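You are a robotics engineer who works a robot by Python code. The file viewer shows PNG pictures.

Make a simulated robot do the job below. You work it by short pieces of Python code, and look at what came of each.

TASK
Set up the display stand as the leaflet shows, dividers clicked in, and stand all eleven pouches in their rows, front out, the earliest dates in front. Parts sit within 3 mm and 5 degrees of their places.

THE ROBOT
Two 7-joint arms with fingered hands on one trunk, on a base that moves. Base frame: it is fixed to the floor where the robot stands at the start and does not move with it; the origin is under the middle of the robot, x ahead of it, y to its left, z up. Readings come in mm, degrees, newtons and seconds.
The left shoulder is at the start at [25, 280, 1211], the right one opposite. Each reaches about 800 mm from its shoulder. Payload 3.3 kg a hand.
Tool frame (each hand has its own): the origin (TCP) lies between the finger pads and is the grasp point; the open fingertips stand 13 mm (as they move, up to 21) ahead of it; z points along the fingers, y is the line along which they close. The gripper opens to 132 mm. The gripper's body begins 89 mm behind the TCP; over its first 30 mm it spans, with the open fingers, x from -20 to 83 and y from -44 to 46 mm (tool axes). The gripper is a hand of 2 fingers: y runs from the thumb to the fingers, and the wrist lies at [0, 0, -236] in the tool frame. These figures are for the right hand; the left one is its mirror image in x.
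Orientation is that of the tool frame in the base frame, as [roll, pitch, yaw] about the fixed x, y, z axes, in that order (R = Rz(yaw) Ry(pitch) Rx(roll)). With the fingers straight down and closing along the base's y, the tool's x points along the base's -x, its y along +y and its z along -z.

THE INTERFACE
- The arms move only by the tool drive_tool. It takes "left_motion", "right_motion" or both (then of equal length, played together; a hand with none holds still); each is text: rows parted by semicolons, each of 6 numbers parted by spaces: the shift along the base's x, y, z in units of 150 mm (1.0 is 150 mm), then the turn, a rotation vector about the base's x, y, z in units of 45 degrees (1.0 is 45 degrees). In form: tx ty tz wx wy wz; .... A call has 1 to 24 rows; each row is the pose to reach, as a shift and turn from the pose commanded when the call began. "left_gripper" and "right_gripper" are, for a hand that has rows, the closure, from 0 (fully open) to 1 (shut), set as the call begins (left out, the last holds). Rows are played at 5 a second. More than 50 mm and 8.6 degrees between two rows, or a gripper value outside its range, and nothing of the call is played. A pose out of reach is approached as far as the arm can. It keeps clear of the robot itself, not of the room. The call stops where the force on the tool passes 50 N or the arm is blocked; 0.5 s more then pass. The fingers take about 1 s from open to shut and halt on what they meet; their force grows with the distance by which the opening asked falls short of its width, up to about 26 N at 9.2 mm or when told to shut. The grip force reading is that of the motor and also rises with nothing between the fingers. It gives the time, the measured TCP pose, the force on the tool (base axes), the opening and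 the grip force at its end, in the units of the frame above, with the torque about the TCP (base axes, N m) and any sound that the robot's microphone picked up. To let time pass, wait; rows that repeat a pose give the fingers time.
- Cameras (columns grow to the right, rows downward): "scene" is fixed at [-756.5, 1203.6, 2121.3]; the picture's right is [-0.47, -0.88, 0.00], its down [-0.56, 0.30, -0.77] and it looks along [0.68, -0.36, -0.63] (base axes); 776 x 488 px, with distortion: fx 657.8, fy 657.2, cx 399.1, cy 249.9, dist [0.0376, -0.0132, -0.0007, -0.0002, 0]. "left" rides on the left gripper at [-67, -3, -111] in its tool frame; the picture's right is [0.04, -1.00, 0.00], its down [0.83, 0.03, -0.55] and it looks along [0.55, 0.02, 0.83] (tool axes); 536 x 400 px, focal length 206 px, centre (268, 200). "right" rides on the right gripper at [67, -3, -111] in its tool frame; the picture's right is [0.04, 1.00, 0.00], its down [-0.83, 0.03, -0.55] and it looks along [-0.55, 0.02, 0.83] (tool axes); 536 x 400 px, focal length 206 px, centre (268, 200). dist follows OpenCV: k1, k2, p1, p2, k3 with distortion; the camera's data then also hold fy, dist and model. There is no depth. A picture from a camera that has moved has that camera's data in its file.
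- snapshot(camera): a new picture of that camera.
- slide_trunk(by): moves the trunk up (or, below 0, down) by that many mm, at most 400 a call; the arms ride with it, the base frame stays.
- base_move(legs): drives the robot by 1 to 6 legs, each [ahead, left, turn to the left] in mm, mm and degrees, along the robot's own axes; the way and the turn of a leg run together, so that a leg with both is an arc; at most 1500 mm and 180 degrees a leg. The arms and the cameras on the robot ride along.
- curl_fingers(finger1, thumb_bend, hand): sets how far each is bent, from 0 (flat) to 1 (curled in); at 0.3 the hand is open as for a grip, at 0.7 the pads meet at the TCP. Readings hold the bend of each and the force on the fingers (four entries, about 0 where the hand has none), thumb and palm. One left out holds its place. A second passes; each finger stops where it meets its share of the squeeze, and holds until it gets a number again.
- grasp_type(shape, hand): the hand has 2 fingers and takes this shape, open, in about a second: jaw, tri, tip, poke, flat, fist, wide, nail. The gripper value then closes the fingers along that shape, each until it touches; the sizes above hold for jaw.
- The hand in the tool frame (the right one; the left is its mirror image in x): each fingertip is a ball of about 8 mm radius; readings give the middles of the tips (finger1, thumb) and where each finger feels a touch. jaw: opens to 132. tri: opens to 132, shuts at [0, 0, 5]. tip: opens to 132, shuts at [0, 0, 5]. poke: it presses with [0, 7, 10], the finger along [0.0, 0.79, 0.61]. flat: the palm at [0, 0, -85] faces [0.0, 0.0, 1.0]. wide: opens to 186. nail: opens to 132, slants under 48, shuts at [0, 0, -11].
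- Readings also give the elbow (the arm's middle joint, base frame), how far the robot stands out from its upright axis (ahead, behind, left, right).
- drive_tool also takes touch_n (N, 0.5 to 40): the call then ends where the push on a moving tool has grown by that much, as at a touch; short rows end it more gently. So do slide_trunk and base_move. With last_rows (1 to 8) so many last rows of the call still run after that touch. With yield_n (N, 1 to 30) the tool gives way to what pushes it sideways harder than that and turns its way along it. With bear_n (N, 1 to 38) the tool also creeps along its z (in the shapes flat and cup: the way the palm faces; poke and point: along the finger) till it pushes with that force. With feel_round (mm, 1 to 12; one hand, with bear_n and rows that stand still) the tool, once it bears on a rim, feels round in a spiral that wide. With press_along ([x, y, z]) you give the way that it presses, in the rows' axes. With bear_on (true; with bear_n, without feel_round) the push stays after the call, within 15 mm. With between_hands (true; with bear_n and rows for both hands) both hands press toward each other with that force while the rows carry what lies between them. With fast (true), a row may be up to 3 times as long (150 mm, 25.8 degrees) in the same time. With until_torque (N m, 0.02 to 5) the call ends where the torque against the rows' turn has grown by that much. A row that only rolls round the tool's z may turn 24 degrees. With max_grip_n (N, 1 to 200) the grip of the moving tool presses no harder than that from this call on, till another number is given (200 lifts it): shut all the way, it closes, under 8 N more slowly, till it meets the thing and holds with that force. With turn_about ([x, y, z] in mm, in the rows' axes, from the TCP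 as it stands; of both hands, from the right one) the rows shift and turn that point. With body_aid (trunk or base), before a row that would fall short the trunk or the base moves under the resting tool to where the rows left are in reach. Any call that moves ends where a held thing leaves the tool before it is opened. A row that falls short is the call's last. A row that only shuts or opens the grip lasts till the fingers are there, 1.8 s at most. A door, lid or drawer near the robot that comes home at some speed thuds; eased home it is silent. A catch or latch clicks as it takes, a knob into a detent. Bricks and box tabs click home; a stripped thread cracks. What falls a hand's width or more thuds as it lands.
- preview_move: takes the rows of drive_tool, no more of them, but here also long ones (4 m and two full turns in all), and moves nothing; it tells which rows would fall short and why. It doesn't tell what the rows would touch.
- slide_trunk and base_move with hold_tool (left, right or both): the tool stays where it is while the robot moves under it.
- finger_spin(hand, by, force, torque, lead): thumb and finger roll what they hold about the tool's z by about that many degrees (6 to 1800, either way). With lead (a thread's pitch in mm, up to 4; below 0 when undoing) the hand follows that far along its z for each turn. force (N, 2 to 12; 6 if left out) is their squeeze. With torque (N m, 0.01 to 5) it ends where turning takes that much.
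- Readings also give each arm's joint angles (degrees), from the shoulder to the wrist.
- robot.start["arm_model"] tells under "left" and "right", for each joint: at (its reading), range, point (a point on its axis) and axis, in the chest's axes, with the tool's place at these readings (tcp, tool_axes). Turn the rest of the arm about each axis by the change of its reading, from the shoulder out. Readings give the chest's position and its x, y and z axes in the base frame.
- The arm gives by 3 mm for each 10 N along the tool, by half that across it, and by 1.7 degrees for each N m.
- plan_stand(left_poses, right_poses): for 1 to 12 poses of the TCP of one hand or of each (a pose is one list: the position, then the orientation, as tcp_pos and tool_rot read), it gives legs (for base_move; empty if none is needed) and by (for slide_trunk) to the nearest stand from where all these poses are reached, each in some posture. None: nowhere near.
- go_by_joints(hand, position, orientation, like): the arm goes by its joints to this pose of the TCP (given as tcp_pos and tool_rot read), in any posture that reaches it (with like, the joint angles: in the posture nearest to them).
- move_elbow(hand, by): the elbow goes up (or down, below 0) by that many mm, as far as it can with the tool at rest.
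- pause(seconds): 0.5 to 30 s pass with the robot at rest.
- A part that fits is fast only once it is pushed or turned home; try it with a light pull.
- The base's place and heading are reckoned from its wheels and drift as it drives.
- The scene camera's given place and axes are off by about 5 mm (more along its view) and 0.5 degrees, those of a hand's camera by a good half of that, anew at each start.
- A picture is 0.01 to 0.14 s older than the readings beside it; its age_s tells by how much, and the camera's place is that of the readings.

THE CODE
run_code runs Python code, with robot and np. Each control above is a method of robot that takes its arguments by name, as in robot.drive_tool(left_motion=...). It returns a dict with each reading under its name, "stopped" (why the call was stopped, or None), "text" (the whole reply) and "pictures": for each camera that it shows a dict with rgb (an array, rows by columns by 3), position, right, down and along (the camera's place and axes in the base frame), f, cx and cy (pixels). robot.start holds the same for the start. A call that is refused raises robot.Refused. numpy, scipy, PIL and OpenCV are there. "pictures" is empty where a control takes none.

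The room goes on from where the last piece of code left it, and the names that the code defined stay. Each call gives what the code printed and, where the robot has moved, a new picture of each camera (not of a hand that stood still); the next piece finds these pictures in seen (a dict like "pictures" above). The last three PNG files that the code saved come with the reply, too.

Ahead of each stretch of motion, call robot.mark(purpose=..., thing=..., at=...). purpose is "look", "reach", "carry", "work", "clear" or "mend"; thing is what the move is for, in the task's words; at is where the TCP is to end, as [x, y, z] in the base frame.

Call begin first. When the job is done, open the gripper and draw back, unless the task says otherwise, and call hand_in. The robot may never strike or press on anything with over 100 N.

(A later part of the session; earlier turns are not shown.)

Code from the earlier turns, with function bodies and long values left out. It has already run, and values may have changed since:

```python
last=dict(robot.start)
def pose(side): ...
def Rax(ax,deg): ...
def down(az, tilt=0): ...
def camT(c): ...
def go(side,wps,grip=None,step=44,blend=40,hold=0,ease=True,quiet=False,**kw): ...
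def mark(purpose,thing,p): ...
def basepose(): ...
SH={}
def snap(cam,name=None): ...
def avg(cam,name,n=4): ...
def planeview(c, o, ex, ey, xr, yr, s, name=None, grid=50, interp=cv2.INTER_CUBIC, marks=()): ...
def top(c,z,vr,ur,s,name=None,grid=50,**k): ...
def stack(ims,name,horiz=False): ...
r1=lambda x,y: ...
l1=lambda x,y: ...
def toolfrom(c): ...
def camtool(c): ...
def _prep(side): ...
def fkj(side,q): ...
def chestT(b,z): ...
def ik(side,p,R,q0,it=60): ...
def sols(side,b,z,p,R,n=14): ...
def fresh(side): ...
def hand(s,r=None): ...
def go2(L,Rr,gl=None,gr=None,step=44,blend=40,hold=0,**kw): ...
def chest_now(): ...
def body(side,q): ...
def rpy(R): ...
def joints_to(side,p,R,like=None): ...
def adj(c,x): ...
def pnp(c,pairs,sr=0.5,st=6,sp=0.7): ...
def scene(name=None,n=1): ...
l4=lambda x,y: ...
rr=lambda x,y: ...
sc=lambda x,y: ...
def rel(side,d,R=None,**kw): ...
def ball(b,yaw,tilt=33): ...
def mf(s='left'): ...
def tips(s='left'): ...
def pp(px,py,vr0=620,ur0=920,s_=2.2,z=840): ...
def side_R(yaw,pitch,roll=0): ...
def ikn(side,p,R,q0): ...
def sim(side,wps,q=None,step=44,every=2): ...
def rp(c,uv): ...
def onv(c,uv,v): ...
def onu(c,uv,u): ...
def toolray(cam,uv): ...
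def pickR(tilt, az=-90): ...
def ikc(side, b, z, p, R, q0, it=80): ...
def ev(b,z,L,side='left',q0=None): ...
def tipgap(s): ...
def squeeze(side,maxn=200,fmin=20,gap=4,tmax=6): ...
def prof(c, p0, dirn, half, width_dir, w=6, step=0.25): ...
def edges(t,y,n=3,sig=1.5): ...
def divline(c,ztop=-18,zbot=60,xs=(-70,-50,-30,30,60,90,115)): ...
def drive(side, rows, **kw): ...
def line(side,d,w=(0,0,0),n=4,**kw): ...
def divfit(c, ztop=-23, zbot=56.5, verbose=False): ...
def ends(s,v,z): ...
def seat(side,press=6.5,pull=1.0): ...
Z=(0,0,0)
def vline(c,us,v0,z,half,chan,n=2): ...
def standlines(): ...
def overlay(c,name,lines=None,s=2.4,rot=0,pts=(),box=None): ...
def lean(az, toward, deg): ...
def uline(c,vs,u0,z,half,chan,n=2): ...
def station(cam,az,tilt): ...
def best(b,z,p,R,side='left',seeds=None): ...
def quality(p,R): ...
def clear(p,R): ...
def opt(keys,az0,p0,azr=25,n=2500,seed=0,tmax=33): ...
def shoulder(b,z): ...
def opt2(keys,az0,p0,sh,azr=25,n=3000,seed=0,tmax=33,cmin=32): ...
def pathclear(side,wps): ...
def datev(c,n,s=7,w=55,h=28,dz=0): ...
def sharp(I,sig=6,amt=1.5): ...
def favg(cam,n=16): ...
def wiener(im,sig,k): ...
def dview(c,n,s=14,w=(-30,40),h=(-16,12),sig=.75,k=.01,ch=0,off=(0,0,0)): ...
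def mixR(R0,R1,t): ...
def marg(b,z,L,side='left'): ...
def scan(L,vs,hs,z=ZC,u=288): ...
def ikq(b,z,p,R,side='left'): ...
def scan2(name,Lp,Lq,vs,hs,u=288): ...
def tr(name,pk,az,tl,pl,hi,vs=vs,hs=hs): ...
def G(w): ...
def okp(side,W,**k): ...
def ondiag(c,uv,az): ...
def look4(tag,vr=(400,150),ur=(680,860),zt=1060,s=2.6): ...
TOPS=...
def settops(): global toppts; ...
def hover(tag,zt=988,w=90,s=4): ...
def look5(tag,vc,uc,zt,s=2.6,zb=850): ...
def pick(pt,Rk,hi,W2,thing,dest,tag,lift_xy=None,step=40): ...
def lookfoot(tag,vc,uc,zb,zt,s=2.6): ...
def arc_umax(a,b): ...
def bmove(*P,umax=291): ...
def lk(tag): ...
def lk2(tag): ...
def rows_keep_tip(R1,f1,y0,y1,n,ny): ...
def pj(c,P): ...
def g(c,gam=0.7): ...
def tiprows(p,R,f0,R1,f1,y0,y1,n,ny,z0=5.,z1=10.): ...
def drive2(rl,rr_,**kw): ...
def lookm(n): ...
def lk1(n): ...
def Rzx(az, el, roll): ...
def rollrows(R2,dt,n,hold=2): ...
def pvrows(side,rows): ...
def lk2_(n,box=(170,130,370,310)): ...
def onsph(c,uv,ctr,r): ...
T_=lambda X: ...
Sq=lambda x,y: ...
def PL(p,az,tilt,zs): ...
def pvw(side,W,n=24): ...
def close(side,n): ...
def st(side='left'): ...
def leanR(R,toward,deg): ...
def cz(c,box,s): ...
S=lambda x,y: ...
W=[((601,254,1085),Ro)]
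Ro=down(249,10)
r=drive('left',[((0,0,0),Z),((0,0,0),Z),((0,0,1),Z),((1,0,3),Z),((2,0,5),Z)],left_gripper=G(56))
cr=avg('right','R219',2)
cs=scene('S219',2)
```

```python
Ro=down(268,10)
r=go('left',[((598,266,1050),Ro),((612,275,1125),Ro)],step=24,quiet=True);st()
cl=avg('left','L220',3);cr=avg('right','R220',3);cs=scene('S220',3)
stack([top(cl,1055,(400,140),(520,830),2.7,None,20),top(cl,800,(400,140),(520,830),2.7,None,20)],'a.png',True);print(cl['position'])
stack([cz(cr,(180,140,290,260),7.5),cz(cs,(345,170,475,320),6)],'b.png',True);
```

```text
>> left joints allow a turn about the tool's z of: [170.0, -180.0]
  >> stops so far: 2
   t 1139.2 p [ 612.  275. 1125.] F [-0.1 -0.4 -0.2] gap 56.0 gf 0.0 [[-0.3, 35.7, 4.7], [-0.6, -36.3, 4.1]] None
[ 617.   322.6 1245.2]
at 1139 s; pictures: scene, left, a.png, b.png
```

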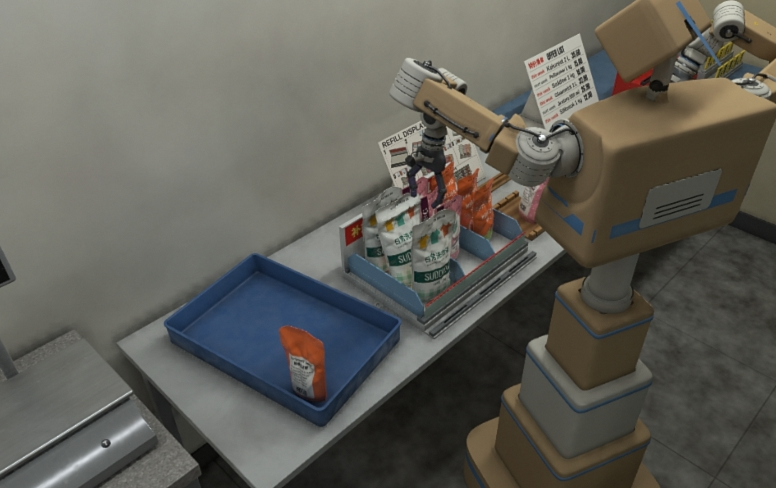

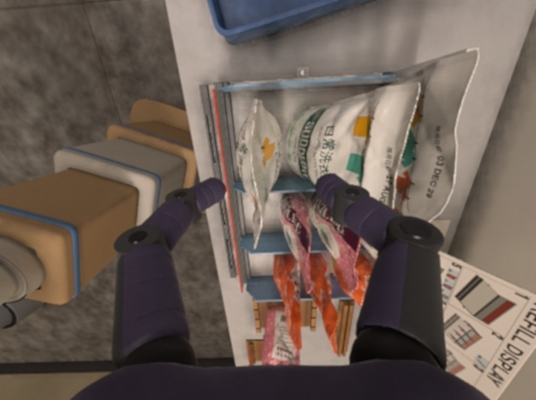

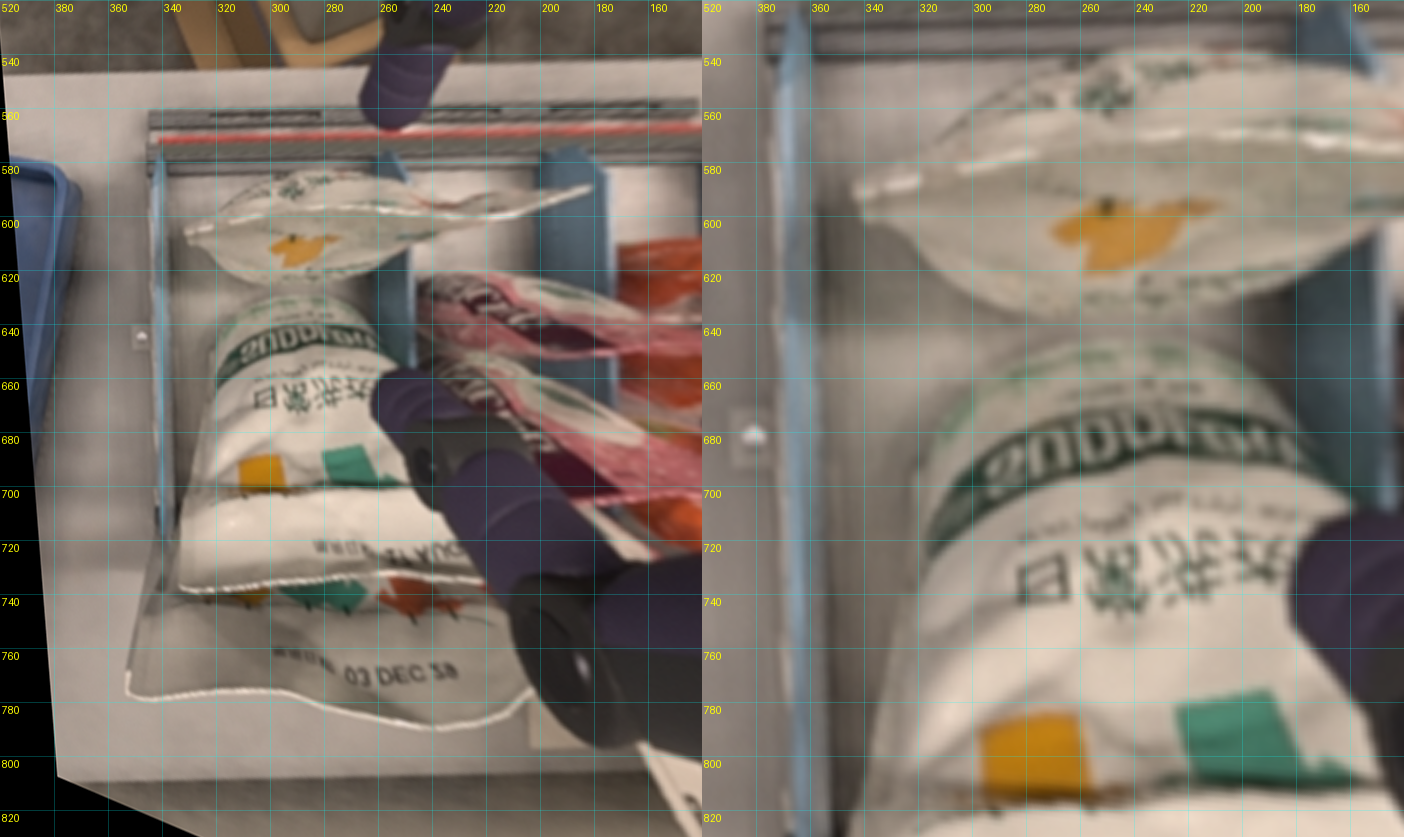

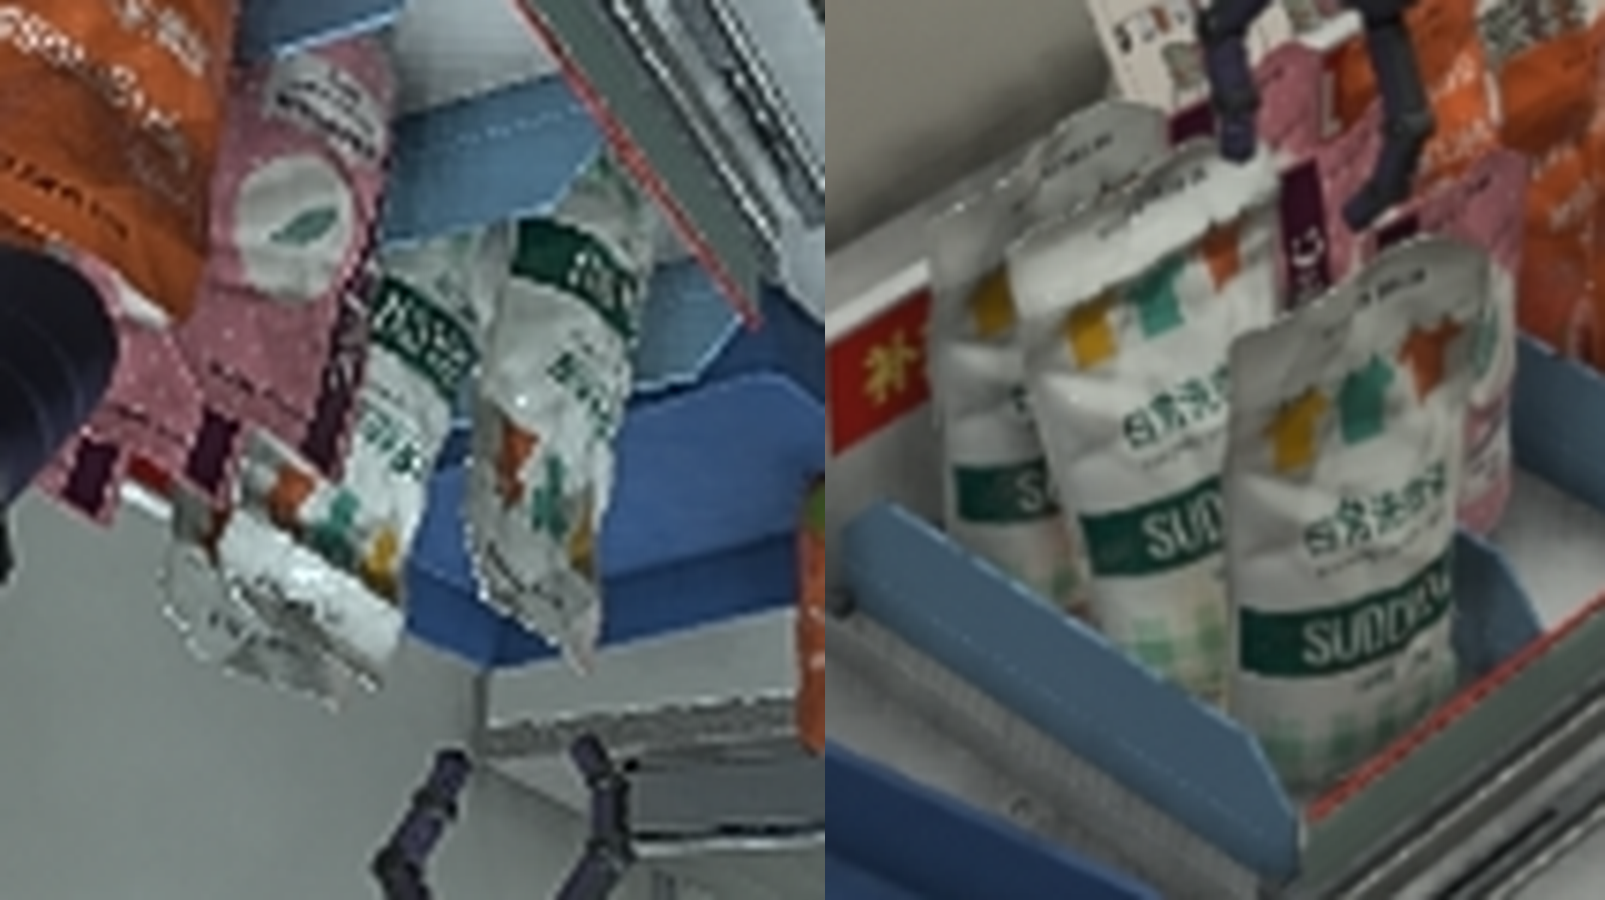

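```python
mark('mend','white pouch 17 AUG 28',(660,265,1038))
Ro=down(269,10)
W=[((734,264,1095),Ro),((736,264,1034),Ro)]
if pvw('left',W+[((658,264,1038),Ro)]):
    r=go('left',[((734,264,1090),Ro)],step=30,quiet=True,grip=G(30));st()
    r=go('left',[((736,264,1034),Ro)],step=14,quiet=True,touch_n=3);st()
    snap('left','L221')
    if not r['stopped']:
        r=go('left',[((658,264,1038),Ro)],step=9,quiet=True,hold=3);st()
        cl=snap('left','L221b');cr=snap('right','R221');cs=scene('S221')
        stack([cz(cr,(180,140,290,260),7.5),cz(cs,(345,170,475,320),6)],'b.png',True)
        stack([cz(SH['L221'],(100,0,436,400),1.9),cz(cl,(100,0,436,400),1.9)],'a.png',True)
```

```text
every row is in reach
  >> left joints allow a turn about the tool's z of: [140.0, -220.0]
  >> stops so far: 2
   t 1141.5 p [ 733.  264. 1090.] F [ 0.3 -0.3  0.4] gap 29.7 gf 0.1 [[0.4, 22.2, 5.1], [0.1, -23.5, 5.3]] None
  >> left joints allow a turn about the tool's z of: [140.0, -220.0]
  >> stops so far: 2
   t 1144.1 p [ 736.  264. 1033.] F [-0.2 -0.9  0.5] gap 29.7 gf 0.1 [[0.4, 22.2, 5.1], [0.1, -23.5, 5.3]] None
  >> left joints allow a turn about the tool's z of: [160.0, -200.0]
  >> stops so far: 2
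   t 1147.7 p [ 659.  265. 1038.] F [ 0.9  0.  -0.3] gap 29.7 gf 0.0 [[0.4, 22.2, 5.1], [0.1, -23.5, 5.3]] None
at 1148 s; pictures: scene, left, b.png, a.png
```

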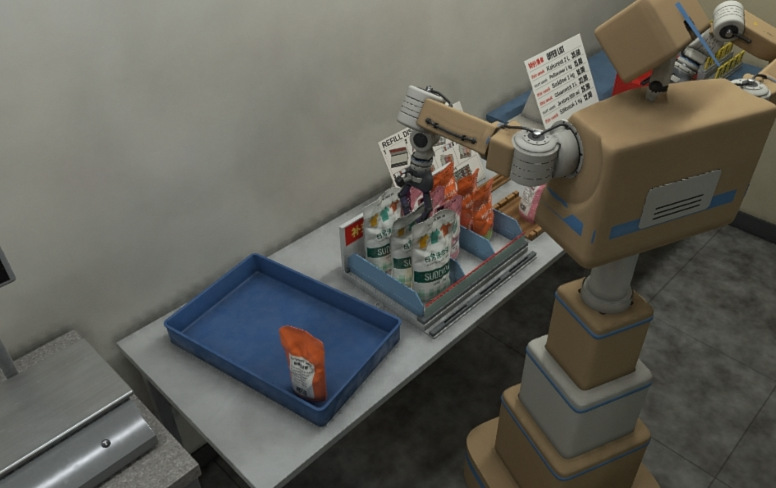

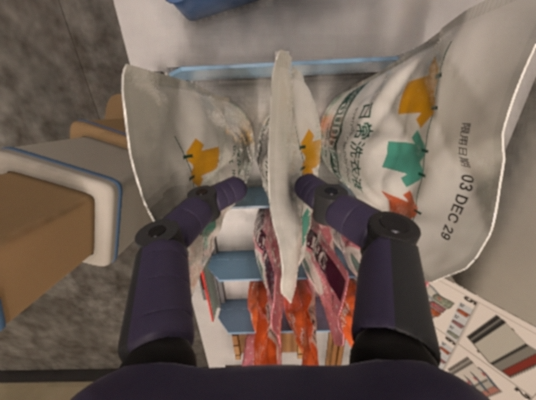

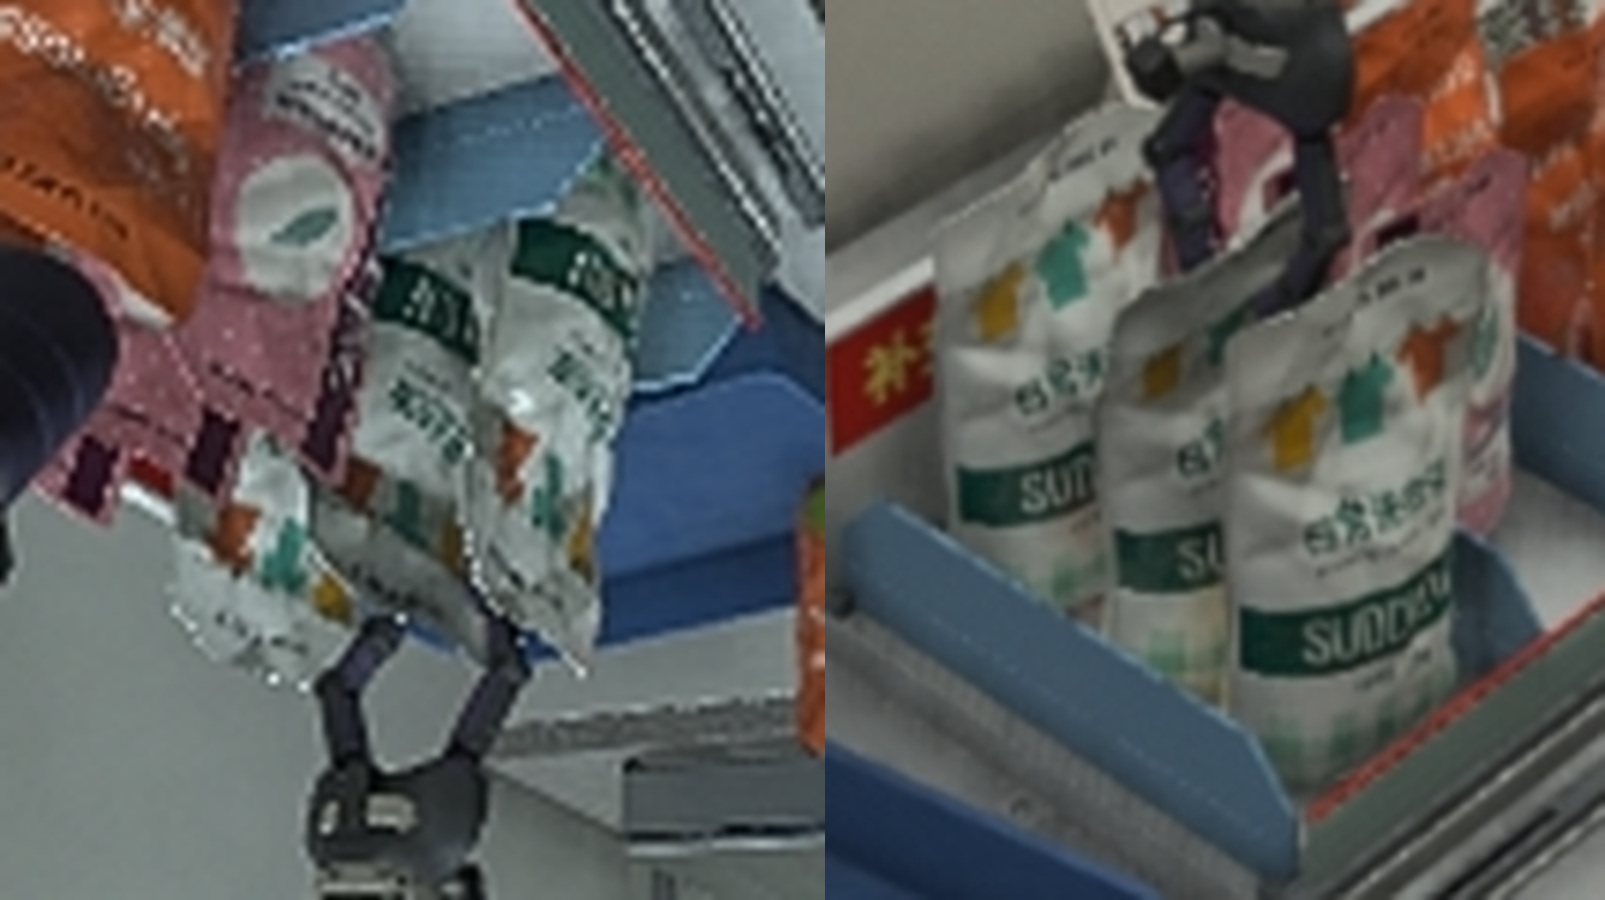

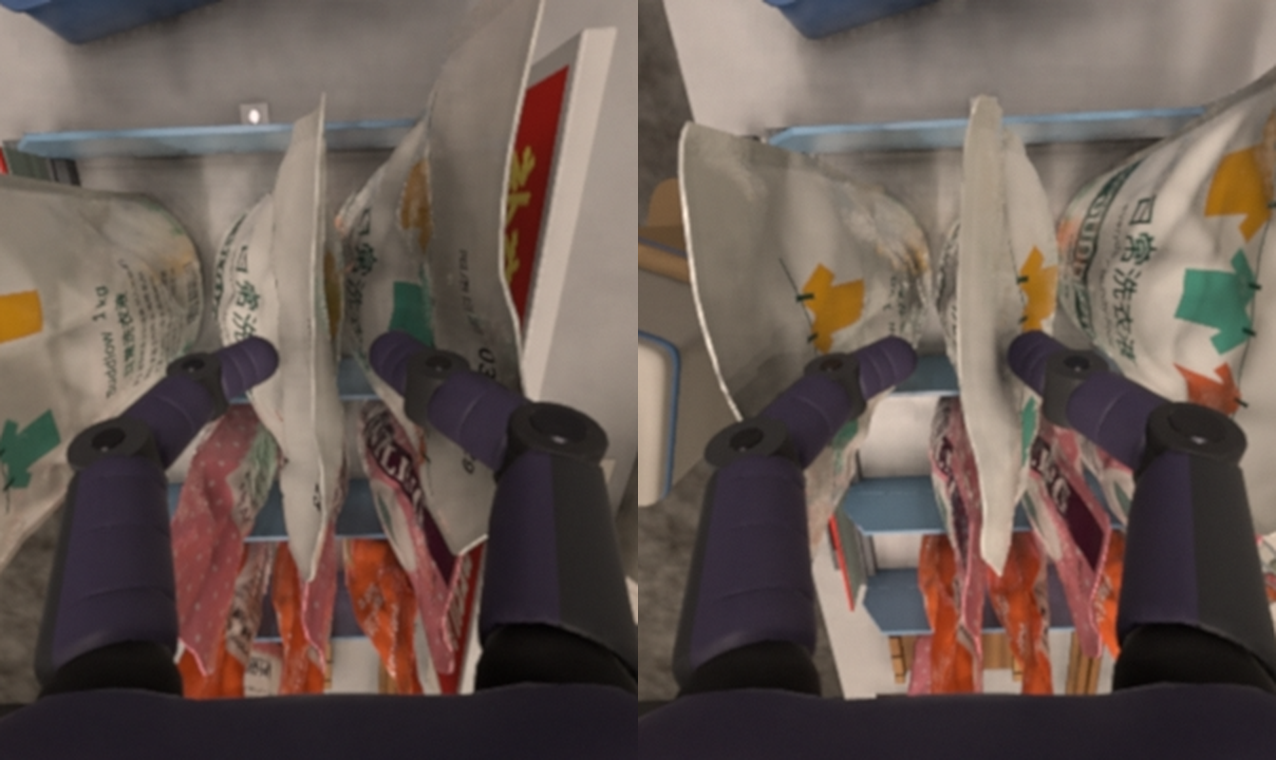

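```python
r=go('left',[((686,264,1040),Ro)],step=4,quiet=True,hold=2);st()
cl=snap('left','L222');cs=scene('S222')
stack([cz(cl,(100,0,436,400),2.2),cz(cs,(345,170,475,320),6)],'a.png',True);
```

```text
>> left joints allow a turn about the tool's z of: [150.0, -210.0]
  >> stops so far: 2
   t 1150.0 p [ 684.  262. 1040.] F [ 0.9 -0.2 -0.5] gap 30.0 gf 0.2 [[0.4, 22.2, 5.1], [0.4, -23.8, 5.0]] None
at 1150 s; pictures: scene, left, a.png
```

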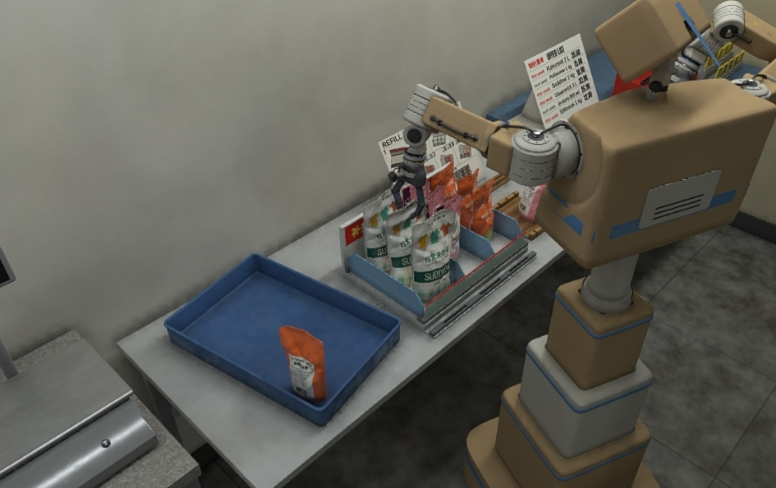

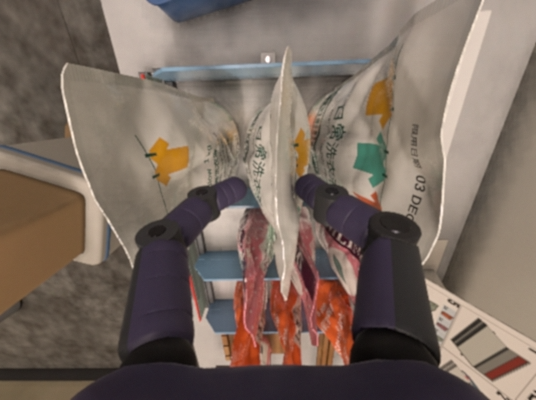

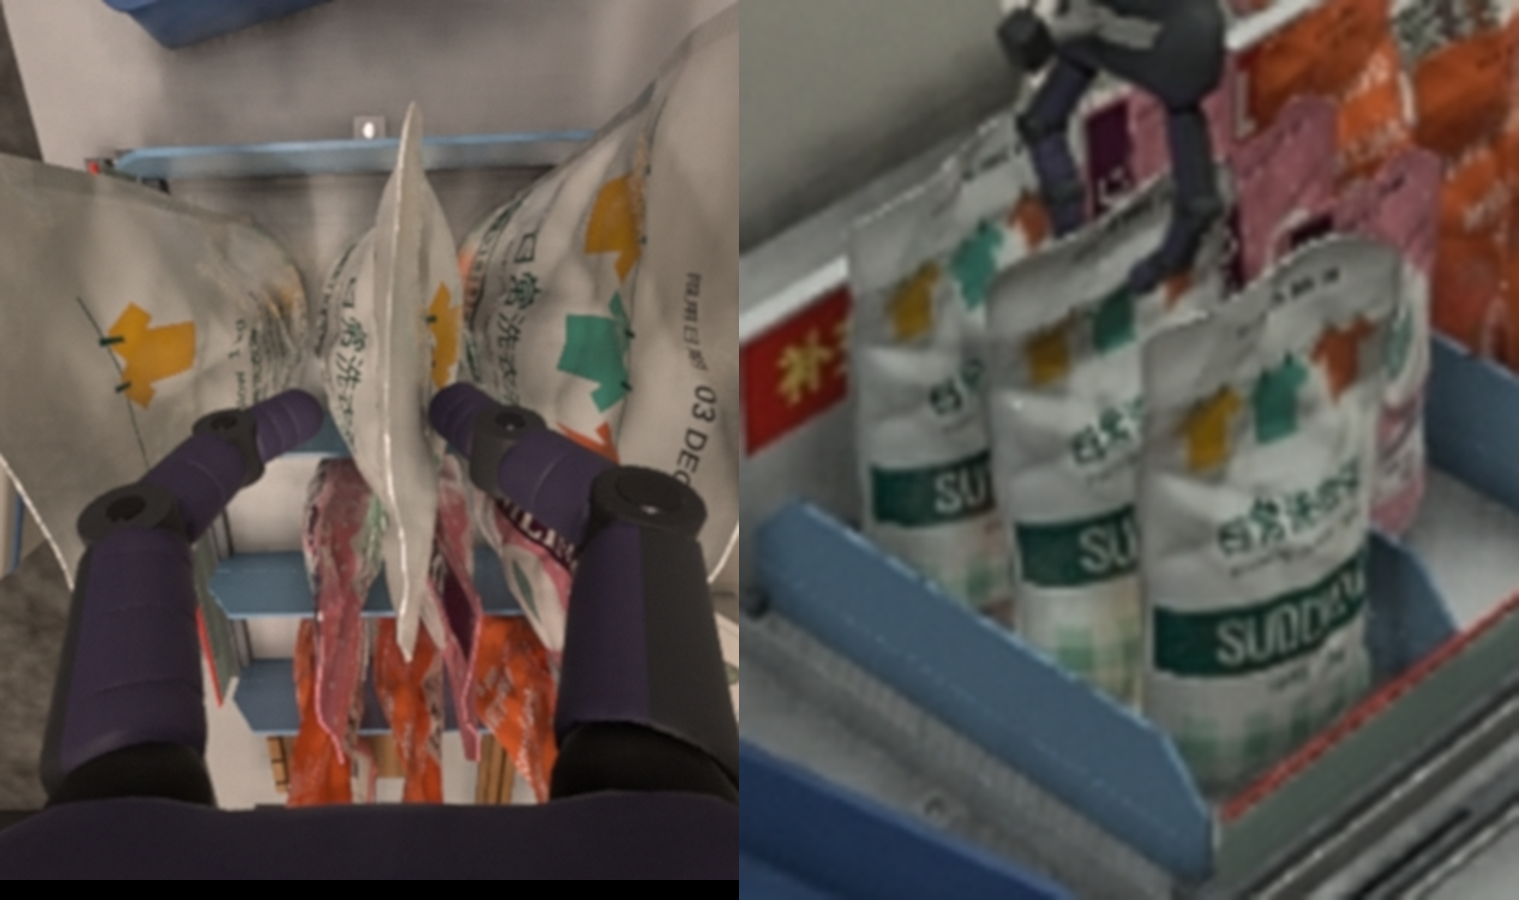

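```python
r=go('left',[((708,264,1040),Ro)],step=3,quiet=True,hold=2);st()
cl=snap('left','L223');cs=scene('S223')
stack([cz(cl,(100,0,436,400),2.2),cz(cs,(345,170,475,320),6)],'a.png',True);
```

```text
>> left joints allow a turn about the tool's z of: [150.0, -220.0]
  >> stops so far: 2
   t 1152.5 p [ 710.  265. 1040.] F [-0.1 -0.8 -0.8] gap 30.0 gf 0.0 [[0.4, 22.2, 5.1], [0.4, -23.8, 5.0]] None
at 1153 s; pictures: scene, left, a.png
```

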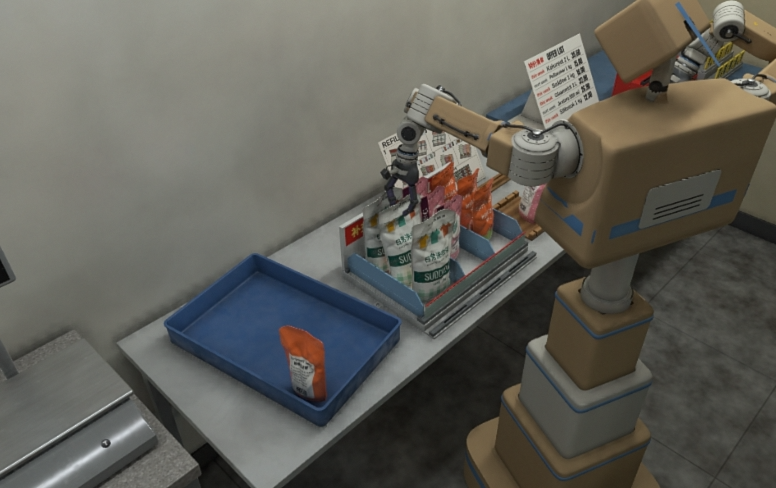

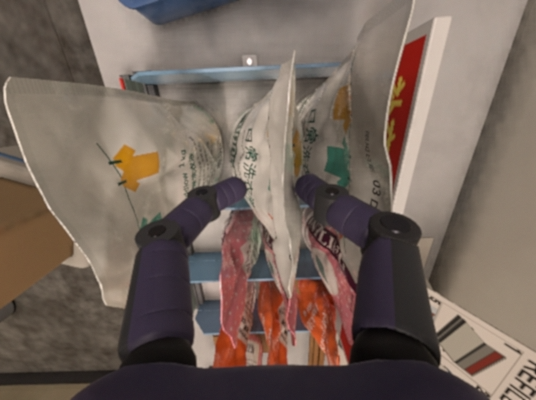

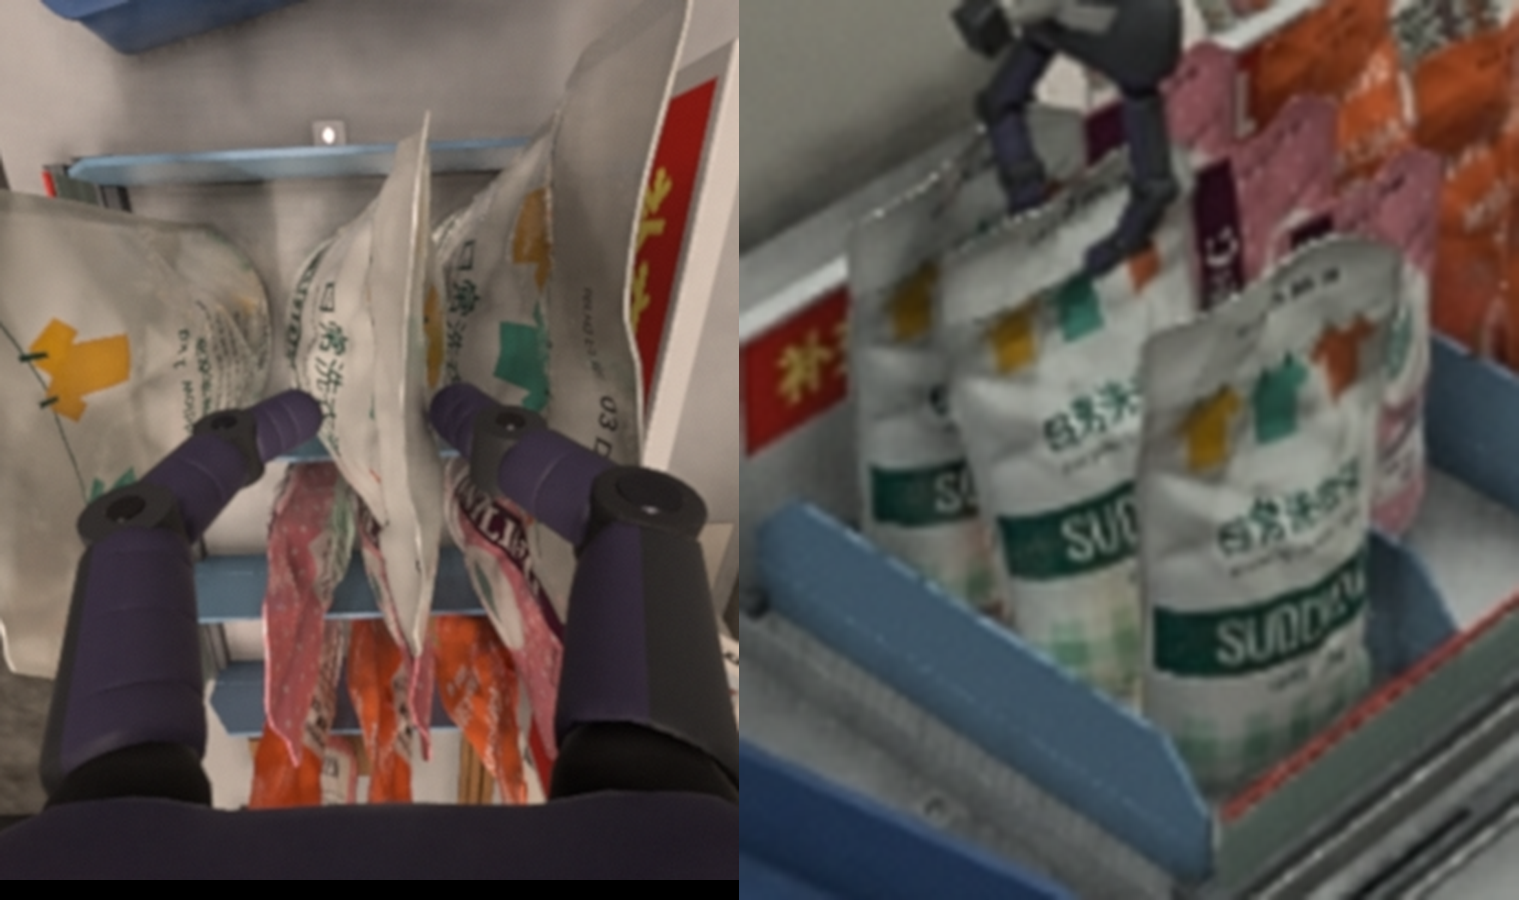

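```python
mark('clear','white pouch 17 AUG 28',(720,280,1130))
r=go('left',[((726,264,1042),Ro),((726,266,1075),Ro),((715,290,1130),Ro)],step=14,quiet=True);st()
cl=avg('left','L224',2)
top(cl,1055,(400,140),(520,830),2.7,'a.png',20);print(cl['position'],basepose())
TOPS['W2']=((606,331),(588,180),1056);TOPS['Wp']=((738,334),(733,178),1056);settops()
vs=[380,420,460,500,540,580];vq=[-240,-200,-160,-120,-80,-40]
for u in(160,200,240):
  for tilt in(-6,):
    Lp=PL((576,750),14,tilt,(925,1040,1100));Lq=PL((565,-34),-91,tilt,(957,1064,1100))
    print('u',u,'tilt',tilt,vs,vq)
    for h in(-24,-12,0,12):
        f=lambda L,V:' '.join(('%3d'%m if m>=0 else '  .') for m in [marg((u,v,h),1430,L) for v in V])
        print('  h %4d'%h,f(Lp,vs),' | ',f(Lq,vq))
```

```text
>> left joints allow a turn about the tool's z of: [140.0, -210.0]
  >> stops so far: 2
   t 1154.8 p [ 715.  290. 1130.] F [ 0.4  1.  -0.1] gap 29.7 gf 0.0 [[0.4, 22.2, 5.1], [0.3, -23.5, 4.5]] None
[ 719.1  335.4 1251.1] [134.3 111.5 -23. ]
u 160 tilt -6 [380, 420, 460, 500, 540, 580] [-240, -200, -160, -120, -80, -40]
  h  -24   5   1   4   9  11  14  |   14  15  18  22  24  25
  h  -12  10  13  15  17  18  20  |   20  22  24  25  26  26
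  h    0  18  19  20  21  21  22  |   24  25  25  25  18   9
  h   12  21  21  22  22  22  15  |   24  19  12   3   .   .
u 200 tilt -6 [380, 420, 460, 500, 540, 580] [-240, -200, -160, -120, -80, -40]
  h  -24   9   1   1   0   1   4  |    4   5   8  13  18  25
  h  -12   7  10  13  14  16  19  |   18  20  23  25  26  26
  h    0  16  18  19  20  21  22  |   24  25  26  26  22  14
  h   12  21  21  22  23  23  22  |   25  25  20  13   4   .
u 240 tilt -6 [380, 420, 460, 500, 540, 580] [-240, -200, -160, -120, -80, -40]
  h  -24   0   .   .   .   .   .  |    .   .   .   4  10  18
  h  -12   4   6   4   4   6   9  |    8  10  14  19  25  25
  h    0  14  16  18  19  21  22  |   23  25  26  26  24  16
  h   12  20  21  22  23  23  22  |   26  26  25  17  10   2
at 1155 s; pictures: scene, left, a.png
```

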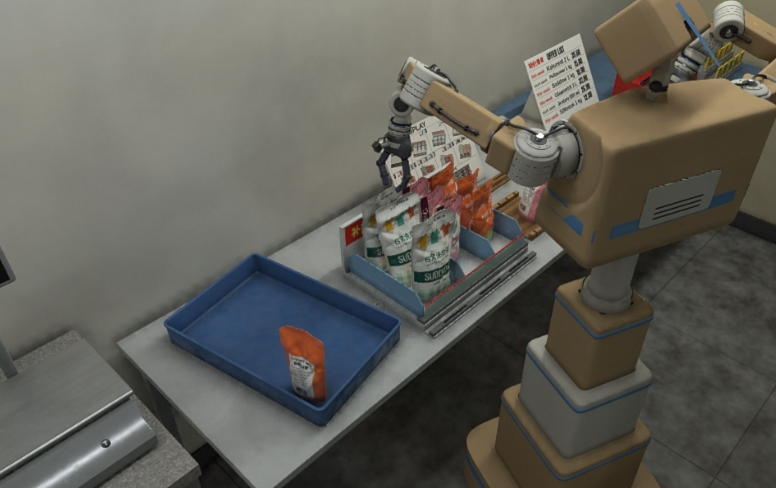

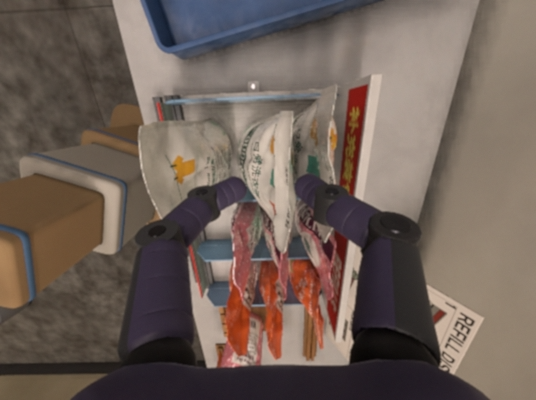

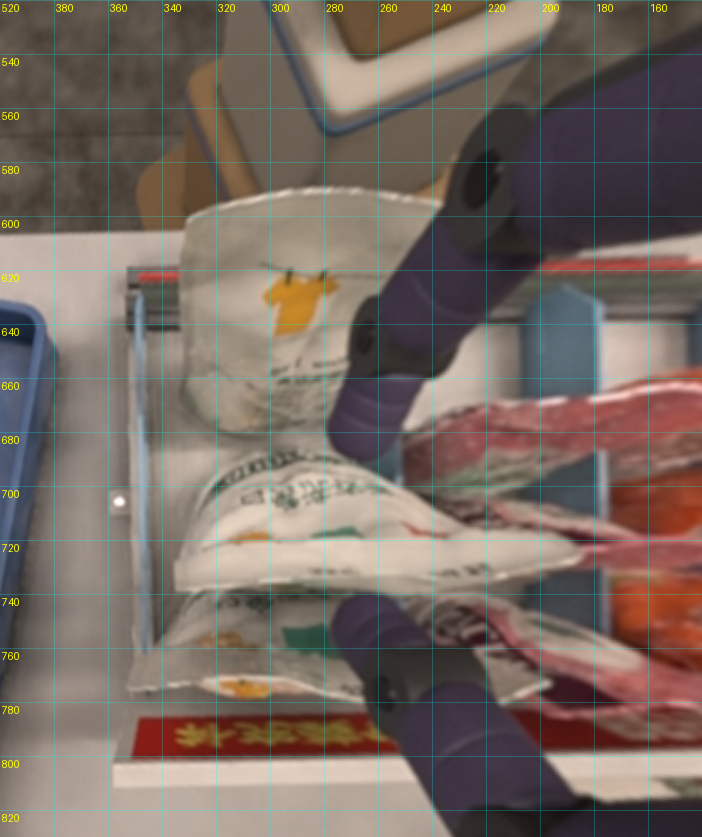

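```python
for tilt in(0,-6):
  for b in[(190,500,-4),(190,520,-8),(170,520,-8),(190,540,-4)]:
    print(tilt,b,marg(b,1430,PL((576,750),14,tilt,(925,1040,1150))),[marg(b,1430,[(np.array([570,v,1245.]),down(az,tilt))]) for v,az in[(720,-10),(680,-50),(640,-80)]])
  for b in[(190,-160,-4),(190,-140,-8),(170,-140,-8)]:
    print(tilt,b,marg(b,1430,PL((565,-34),-91,tilt,(957,1064,1150))))
```

```text
0 (190, 500, -4) 18 [18, 20, 22]
0 (190, 520, -8) 18 [18, 20, 22]
0 (170, 520, -8) 18 [17, 20, 22]
0 (190, 540, -4) 20 [20, 22, 24]
0 (190, -160, -4) 23
0 (190, -140, -8) 23
0 (170, -140, -8) 23
-6 (190, 500, -4) 18 [18, 21, 24]
-6 (190, 520, -8) 18 [18, 21, 23]
-6 (170, 520, -8) 18 [18, 21, 23]
-6 (190, 540, -4) 20 [21, 23, 25]
-6 (190, -160, -4) 25
-6 (190, -140, -8) 25
-6 (170, -140, -8) 25
at 1155 s; pictures: none, as the robot has not moved
```

```python
mark('reach','orange pouch 05 APR 28 (last)',(576,750,925))
ok=bmove(185,500,-5);st()
Ro=down(14,-4)
W=[((620,790,1110),down(-25,0)),((577,750,1040),Ro)]
print(pathclear('left',W))
if ok and pvw('left',W):
    r=go('left',W,quiet=True,grip=G(58));st()
    hover('225',983,100,3.6)
```

```text
base None [186.6 492.1  -5.8] chest z 1426.1
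   t 1157.7 p [ 689.  839. 1130.] F [-0.3  0.4  0. ] gap 29.7 gf 0.0 [[0.4, 22.2, 5.1], [0.3, -23.5, 4.5]] None
[150. 146. 142. 139. 135. 132. 130. 127. 125. 123. 121. 119. 117. 115. 112. 108. 102.  96.  90.  84.  79.  73.  67.  62.  57.  52.  49.  48.]
every row is in reach
  >> left joints allow a turn about the tool's z of: [260.0, -90.0]
  >> stops so far: 2
   t 1161.0 p [ 576.  750. 1039.] F [-0.7  0.3 -0.2] gap 57.2 gf 0.2 [[0.1, 36.0, 4.9], [0.0, -37.2, 3.6]] None
cam [ 504.   734.  1145.9]
at 1161 s; pictures: scene, right, left, a.png
```

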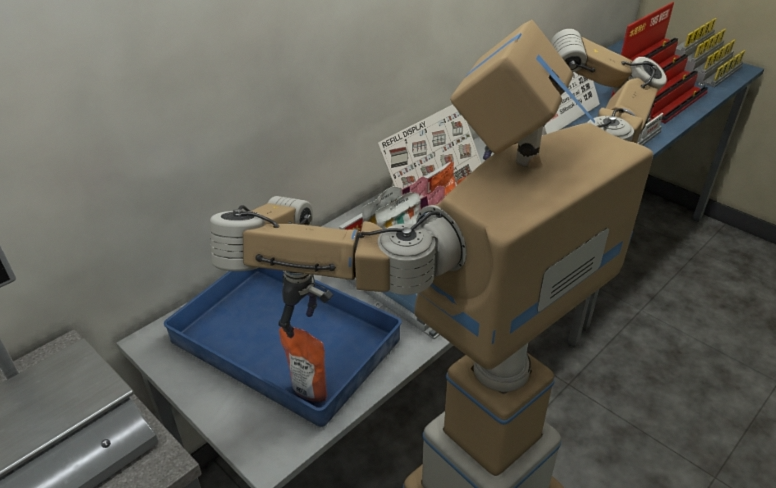

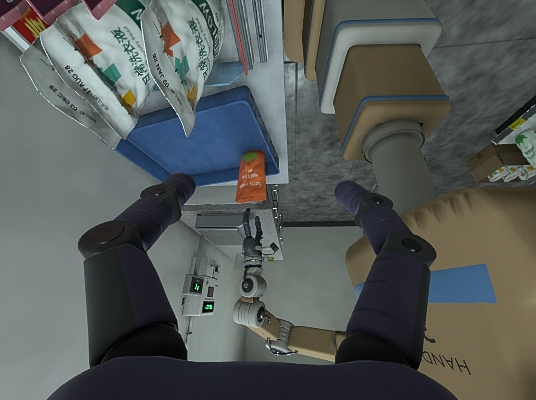

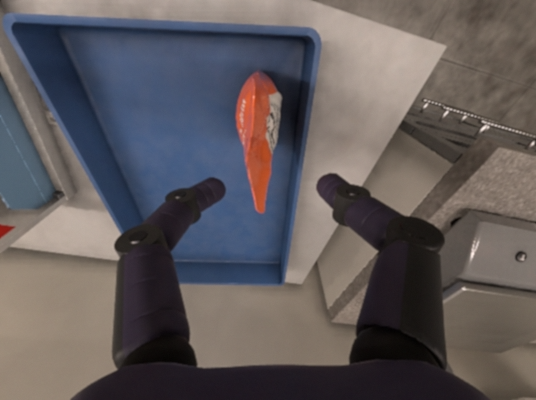

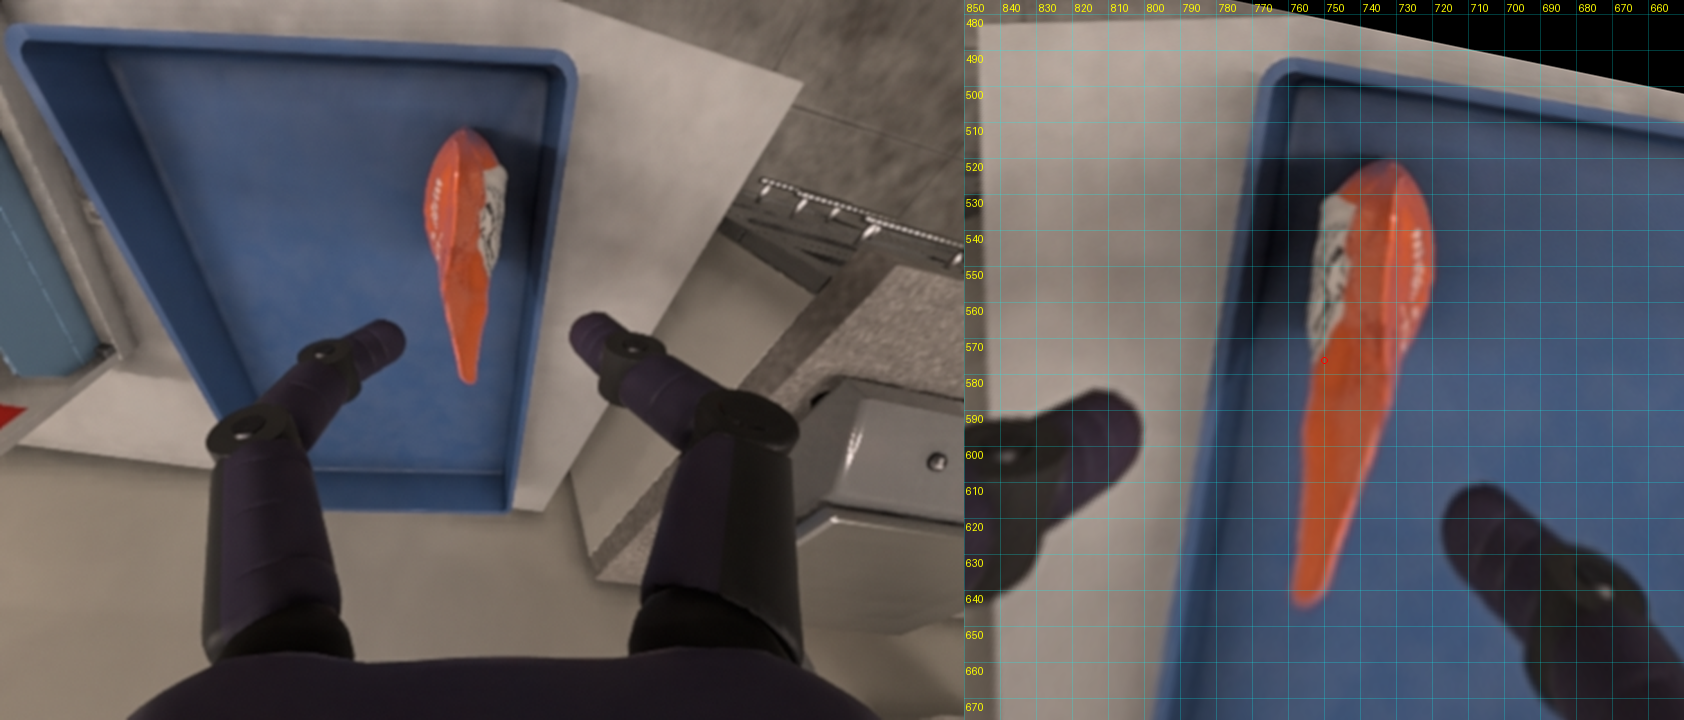

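```python
Ro=down(11,-4)
r=go('left',[((583,740,1005),Ro),((584,740,924),Ro)],step=20,quiet=True,touch_n=3);st()
if not r['stopped']:
    snap('left','L226')
    close('left',16)
    mark('carry','orange pouch 05 APR 28 (last)',(568,-34,957))
    r=go('left',[((584,740,985),Ro)],step=14,quiet=True);st()
    cs=scene('S226');stack([cz(cs,(240,270,370,420),5),cz(SH['L226'],(100,0,436,400),1.9)],'a.png',True)
```

```text
>> left joints allow a turn about the tool's z of: [250.0, -110.0]
  >> stops so far: 2
   t 1166.0 p [582. 740. 924.] F [ 1.  -0.7  0.2] gap 57.2 gf 0.1 [[0.1, 36.0, 4.9], [0.0, -37.2, 3.6]] None
closed 1168.7 gap 0.5 gf 16.0 [[0.4, 9.2, 6.0], [-0.4, -7.3, 5.9]] [0.  0.1 0.5]
  >> left joints allow a turn about the tool's z of: [260.0, -100.0]
  >> stops so far: 2
   t 1170.4 p [586. 739. 985.] F [-0.1 -0.5 -4.8] gap 1.2 gf 15.8 [[0.7, 8.0, 6.0], [-0.1, -9.2, 5.0]] None
at 1171 s; pictures: scene, left, a.png
```

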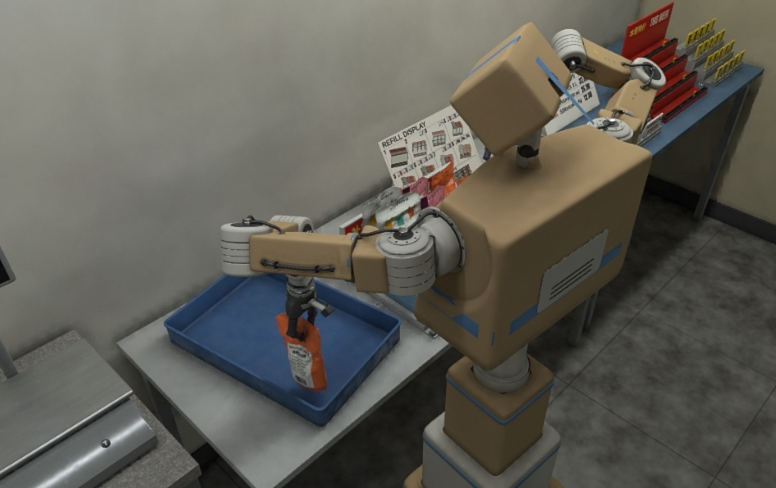

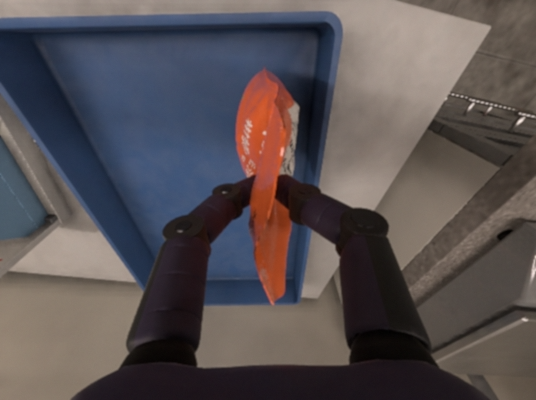

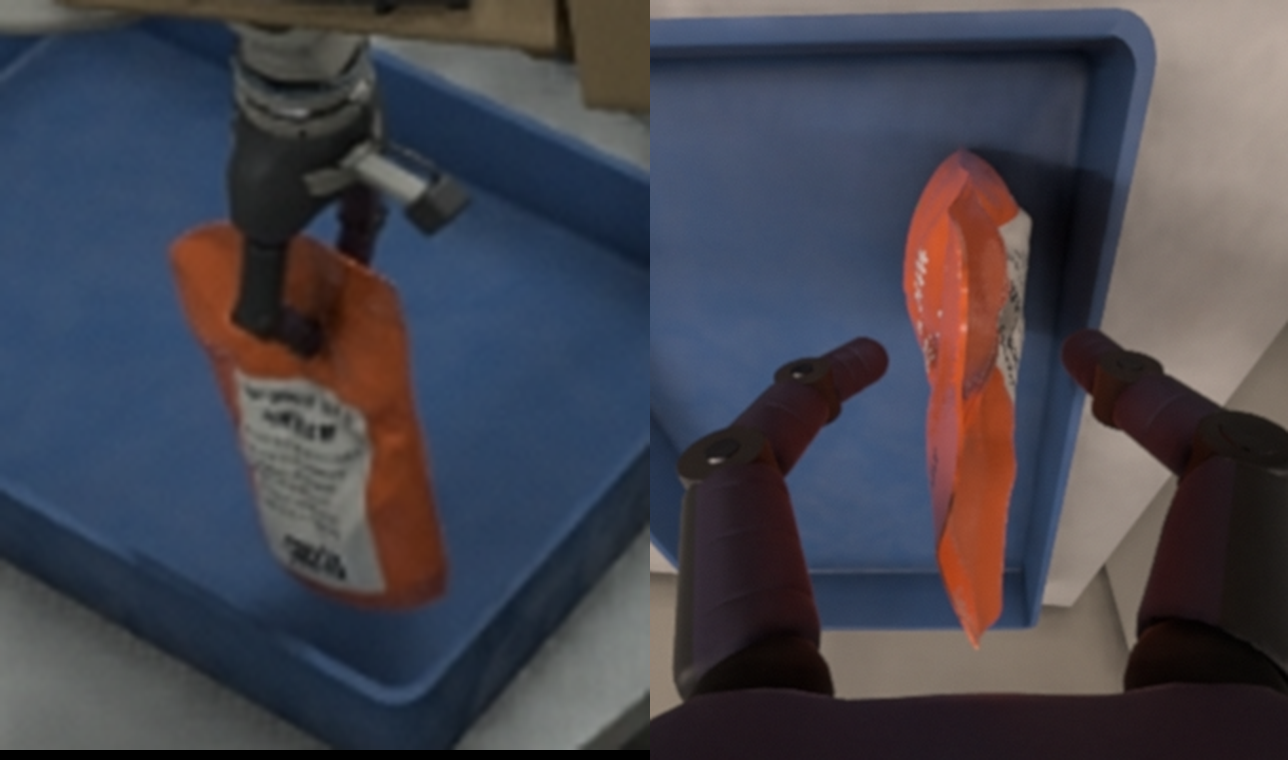

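```python
Ro=down(-91,-4)
W=[((580,730,1120),down(-10,-4)),((555,660,1245),down(-86,-4))]
if pvw('left',W):
    r=go('left',W,quiet=True,step=36);st()
    cs=scene('S227a')
    if abs(last['left_ft_force'][2])>2.5:
        ok=bmove(186,-170,-6);st()
        W=[((556,-22,1190),Ro),((560,-32,1080),Ro)]
        if ok and pvw('left',W):
            r=go('left',W,quiet=True,step=30);st()
            cr=avg('right','R227',3);cs=scene('S227',3);cl=avg('left','L227',2);p=pose('left')[0]
            mk=[(37,877),(-107,877),(p[1],p[2])]
            B=planeview(cs,(p[0],0,0),(0,1,0),(0,0,1),(80,-150),(1150,820),2.6,None,20,marks=mk)
            stack([cz(cr,(190,90,330,250),5.3),B],'a.png',True)
            stack([top(cl,877,(80,-150),(470,740),3,None,20),top(cl,940,(80,-150),(470,740),3,None,20)],'b.png',True);print(cl['position'],cr['position'])
```

```text
every row is in reach
  >> left joints allow a turn about the tool's z of: [180.0, -170.0]
  >> stops so far: 2
   t 1177.2 p [ 555.  660. 1243.] F [ 0.1 -1.  -4.2] gap 2.2 gf 16.0 [[0.1, 9.1, 6.4], [-0.2, -9.1, 6.3]] None
base None [ 189.7 -163.3   -5.8] chest z 1424.9
   t 1181.3 p [ 557.    4. 1245.] F [-1.   0.4 -5.6] gap 1.7 gf 16.1 [[-0.2, 9.9, 7.1], [0.2, -7.7, 4.9]] None
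every row is in reach
  >> left joints allow a turn about the tool's z of: [180.0, -180.0]
  >> stops so far: 2
   t 1184.1 p [ 561.  -34. 1079.] F [ 0.4  0.2 -5.1] gap 1.7 gf 16.4 [[-0.2, 9.9, 7.1], [0.2, -7.7, 4.9]] None
[ 564.8   40.3 1184.3] [ 423.9 -582.6 1324.2]
at 1184 s; pictures: scene, right, left, a.png, b.png
```

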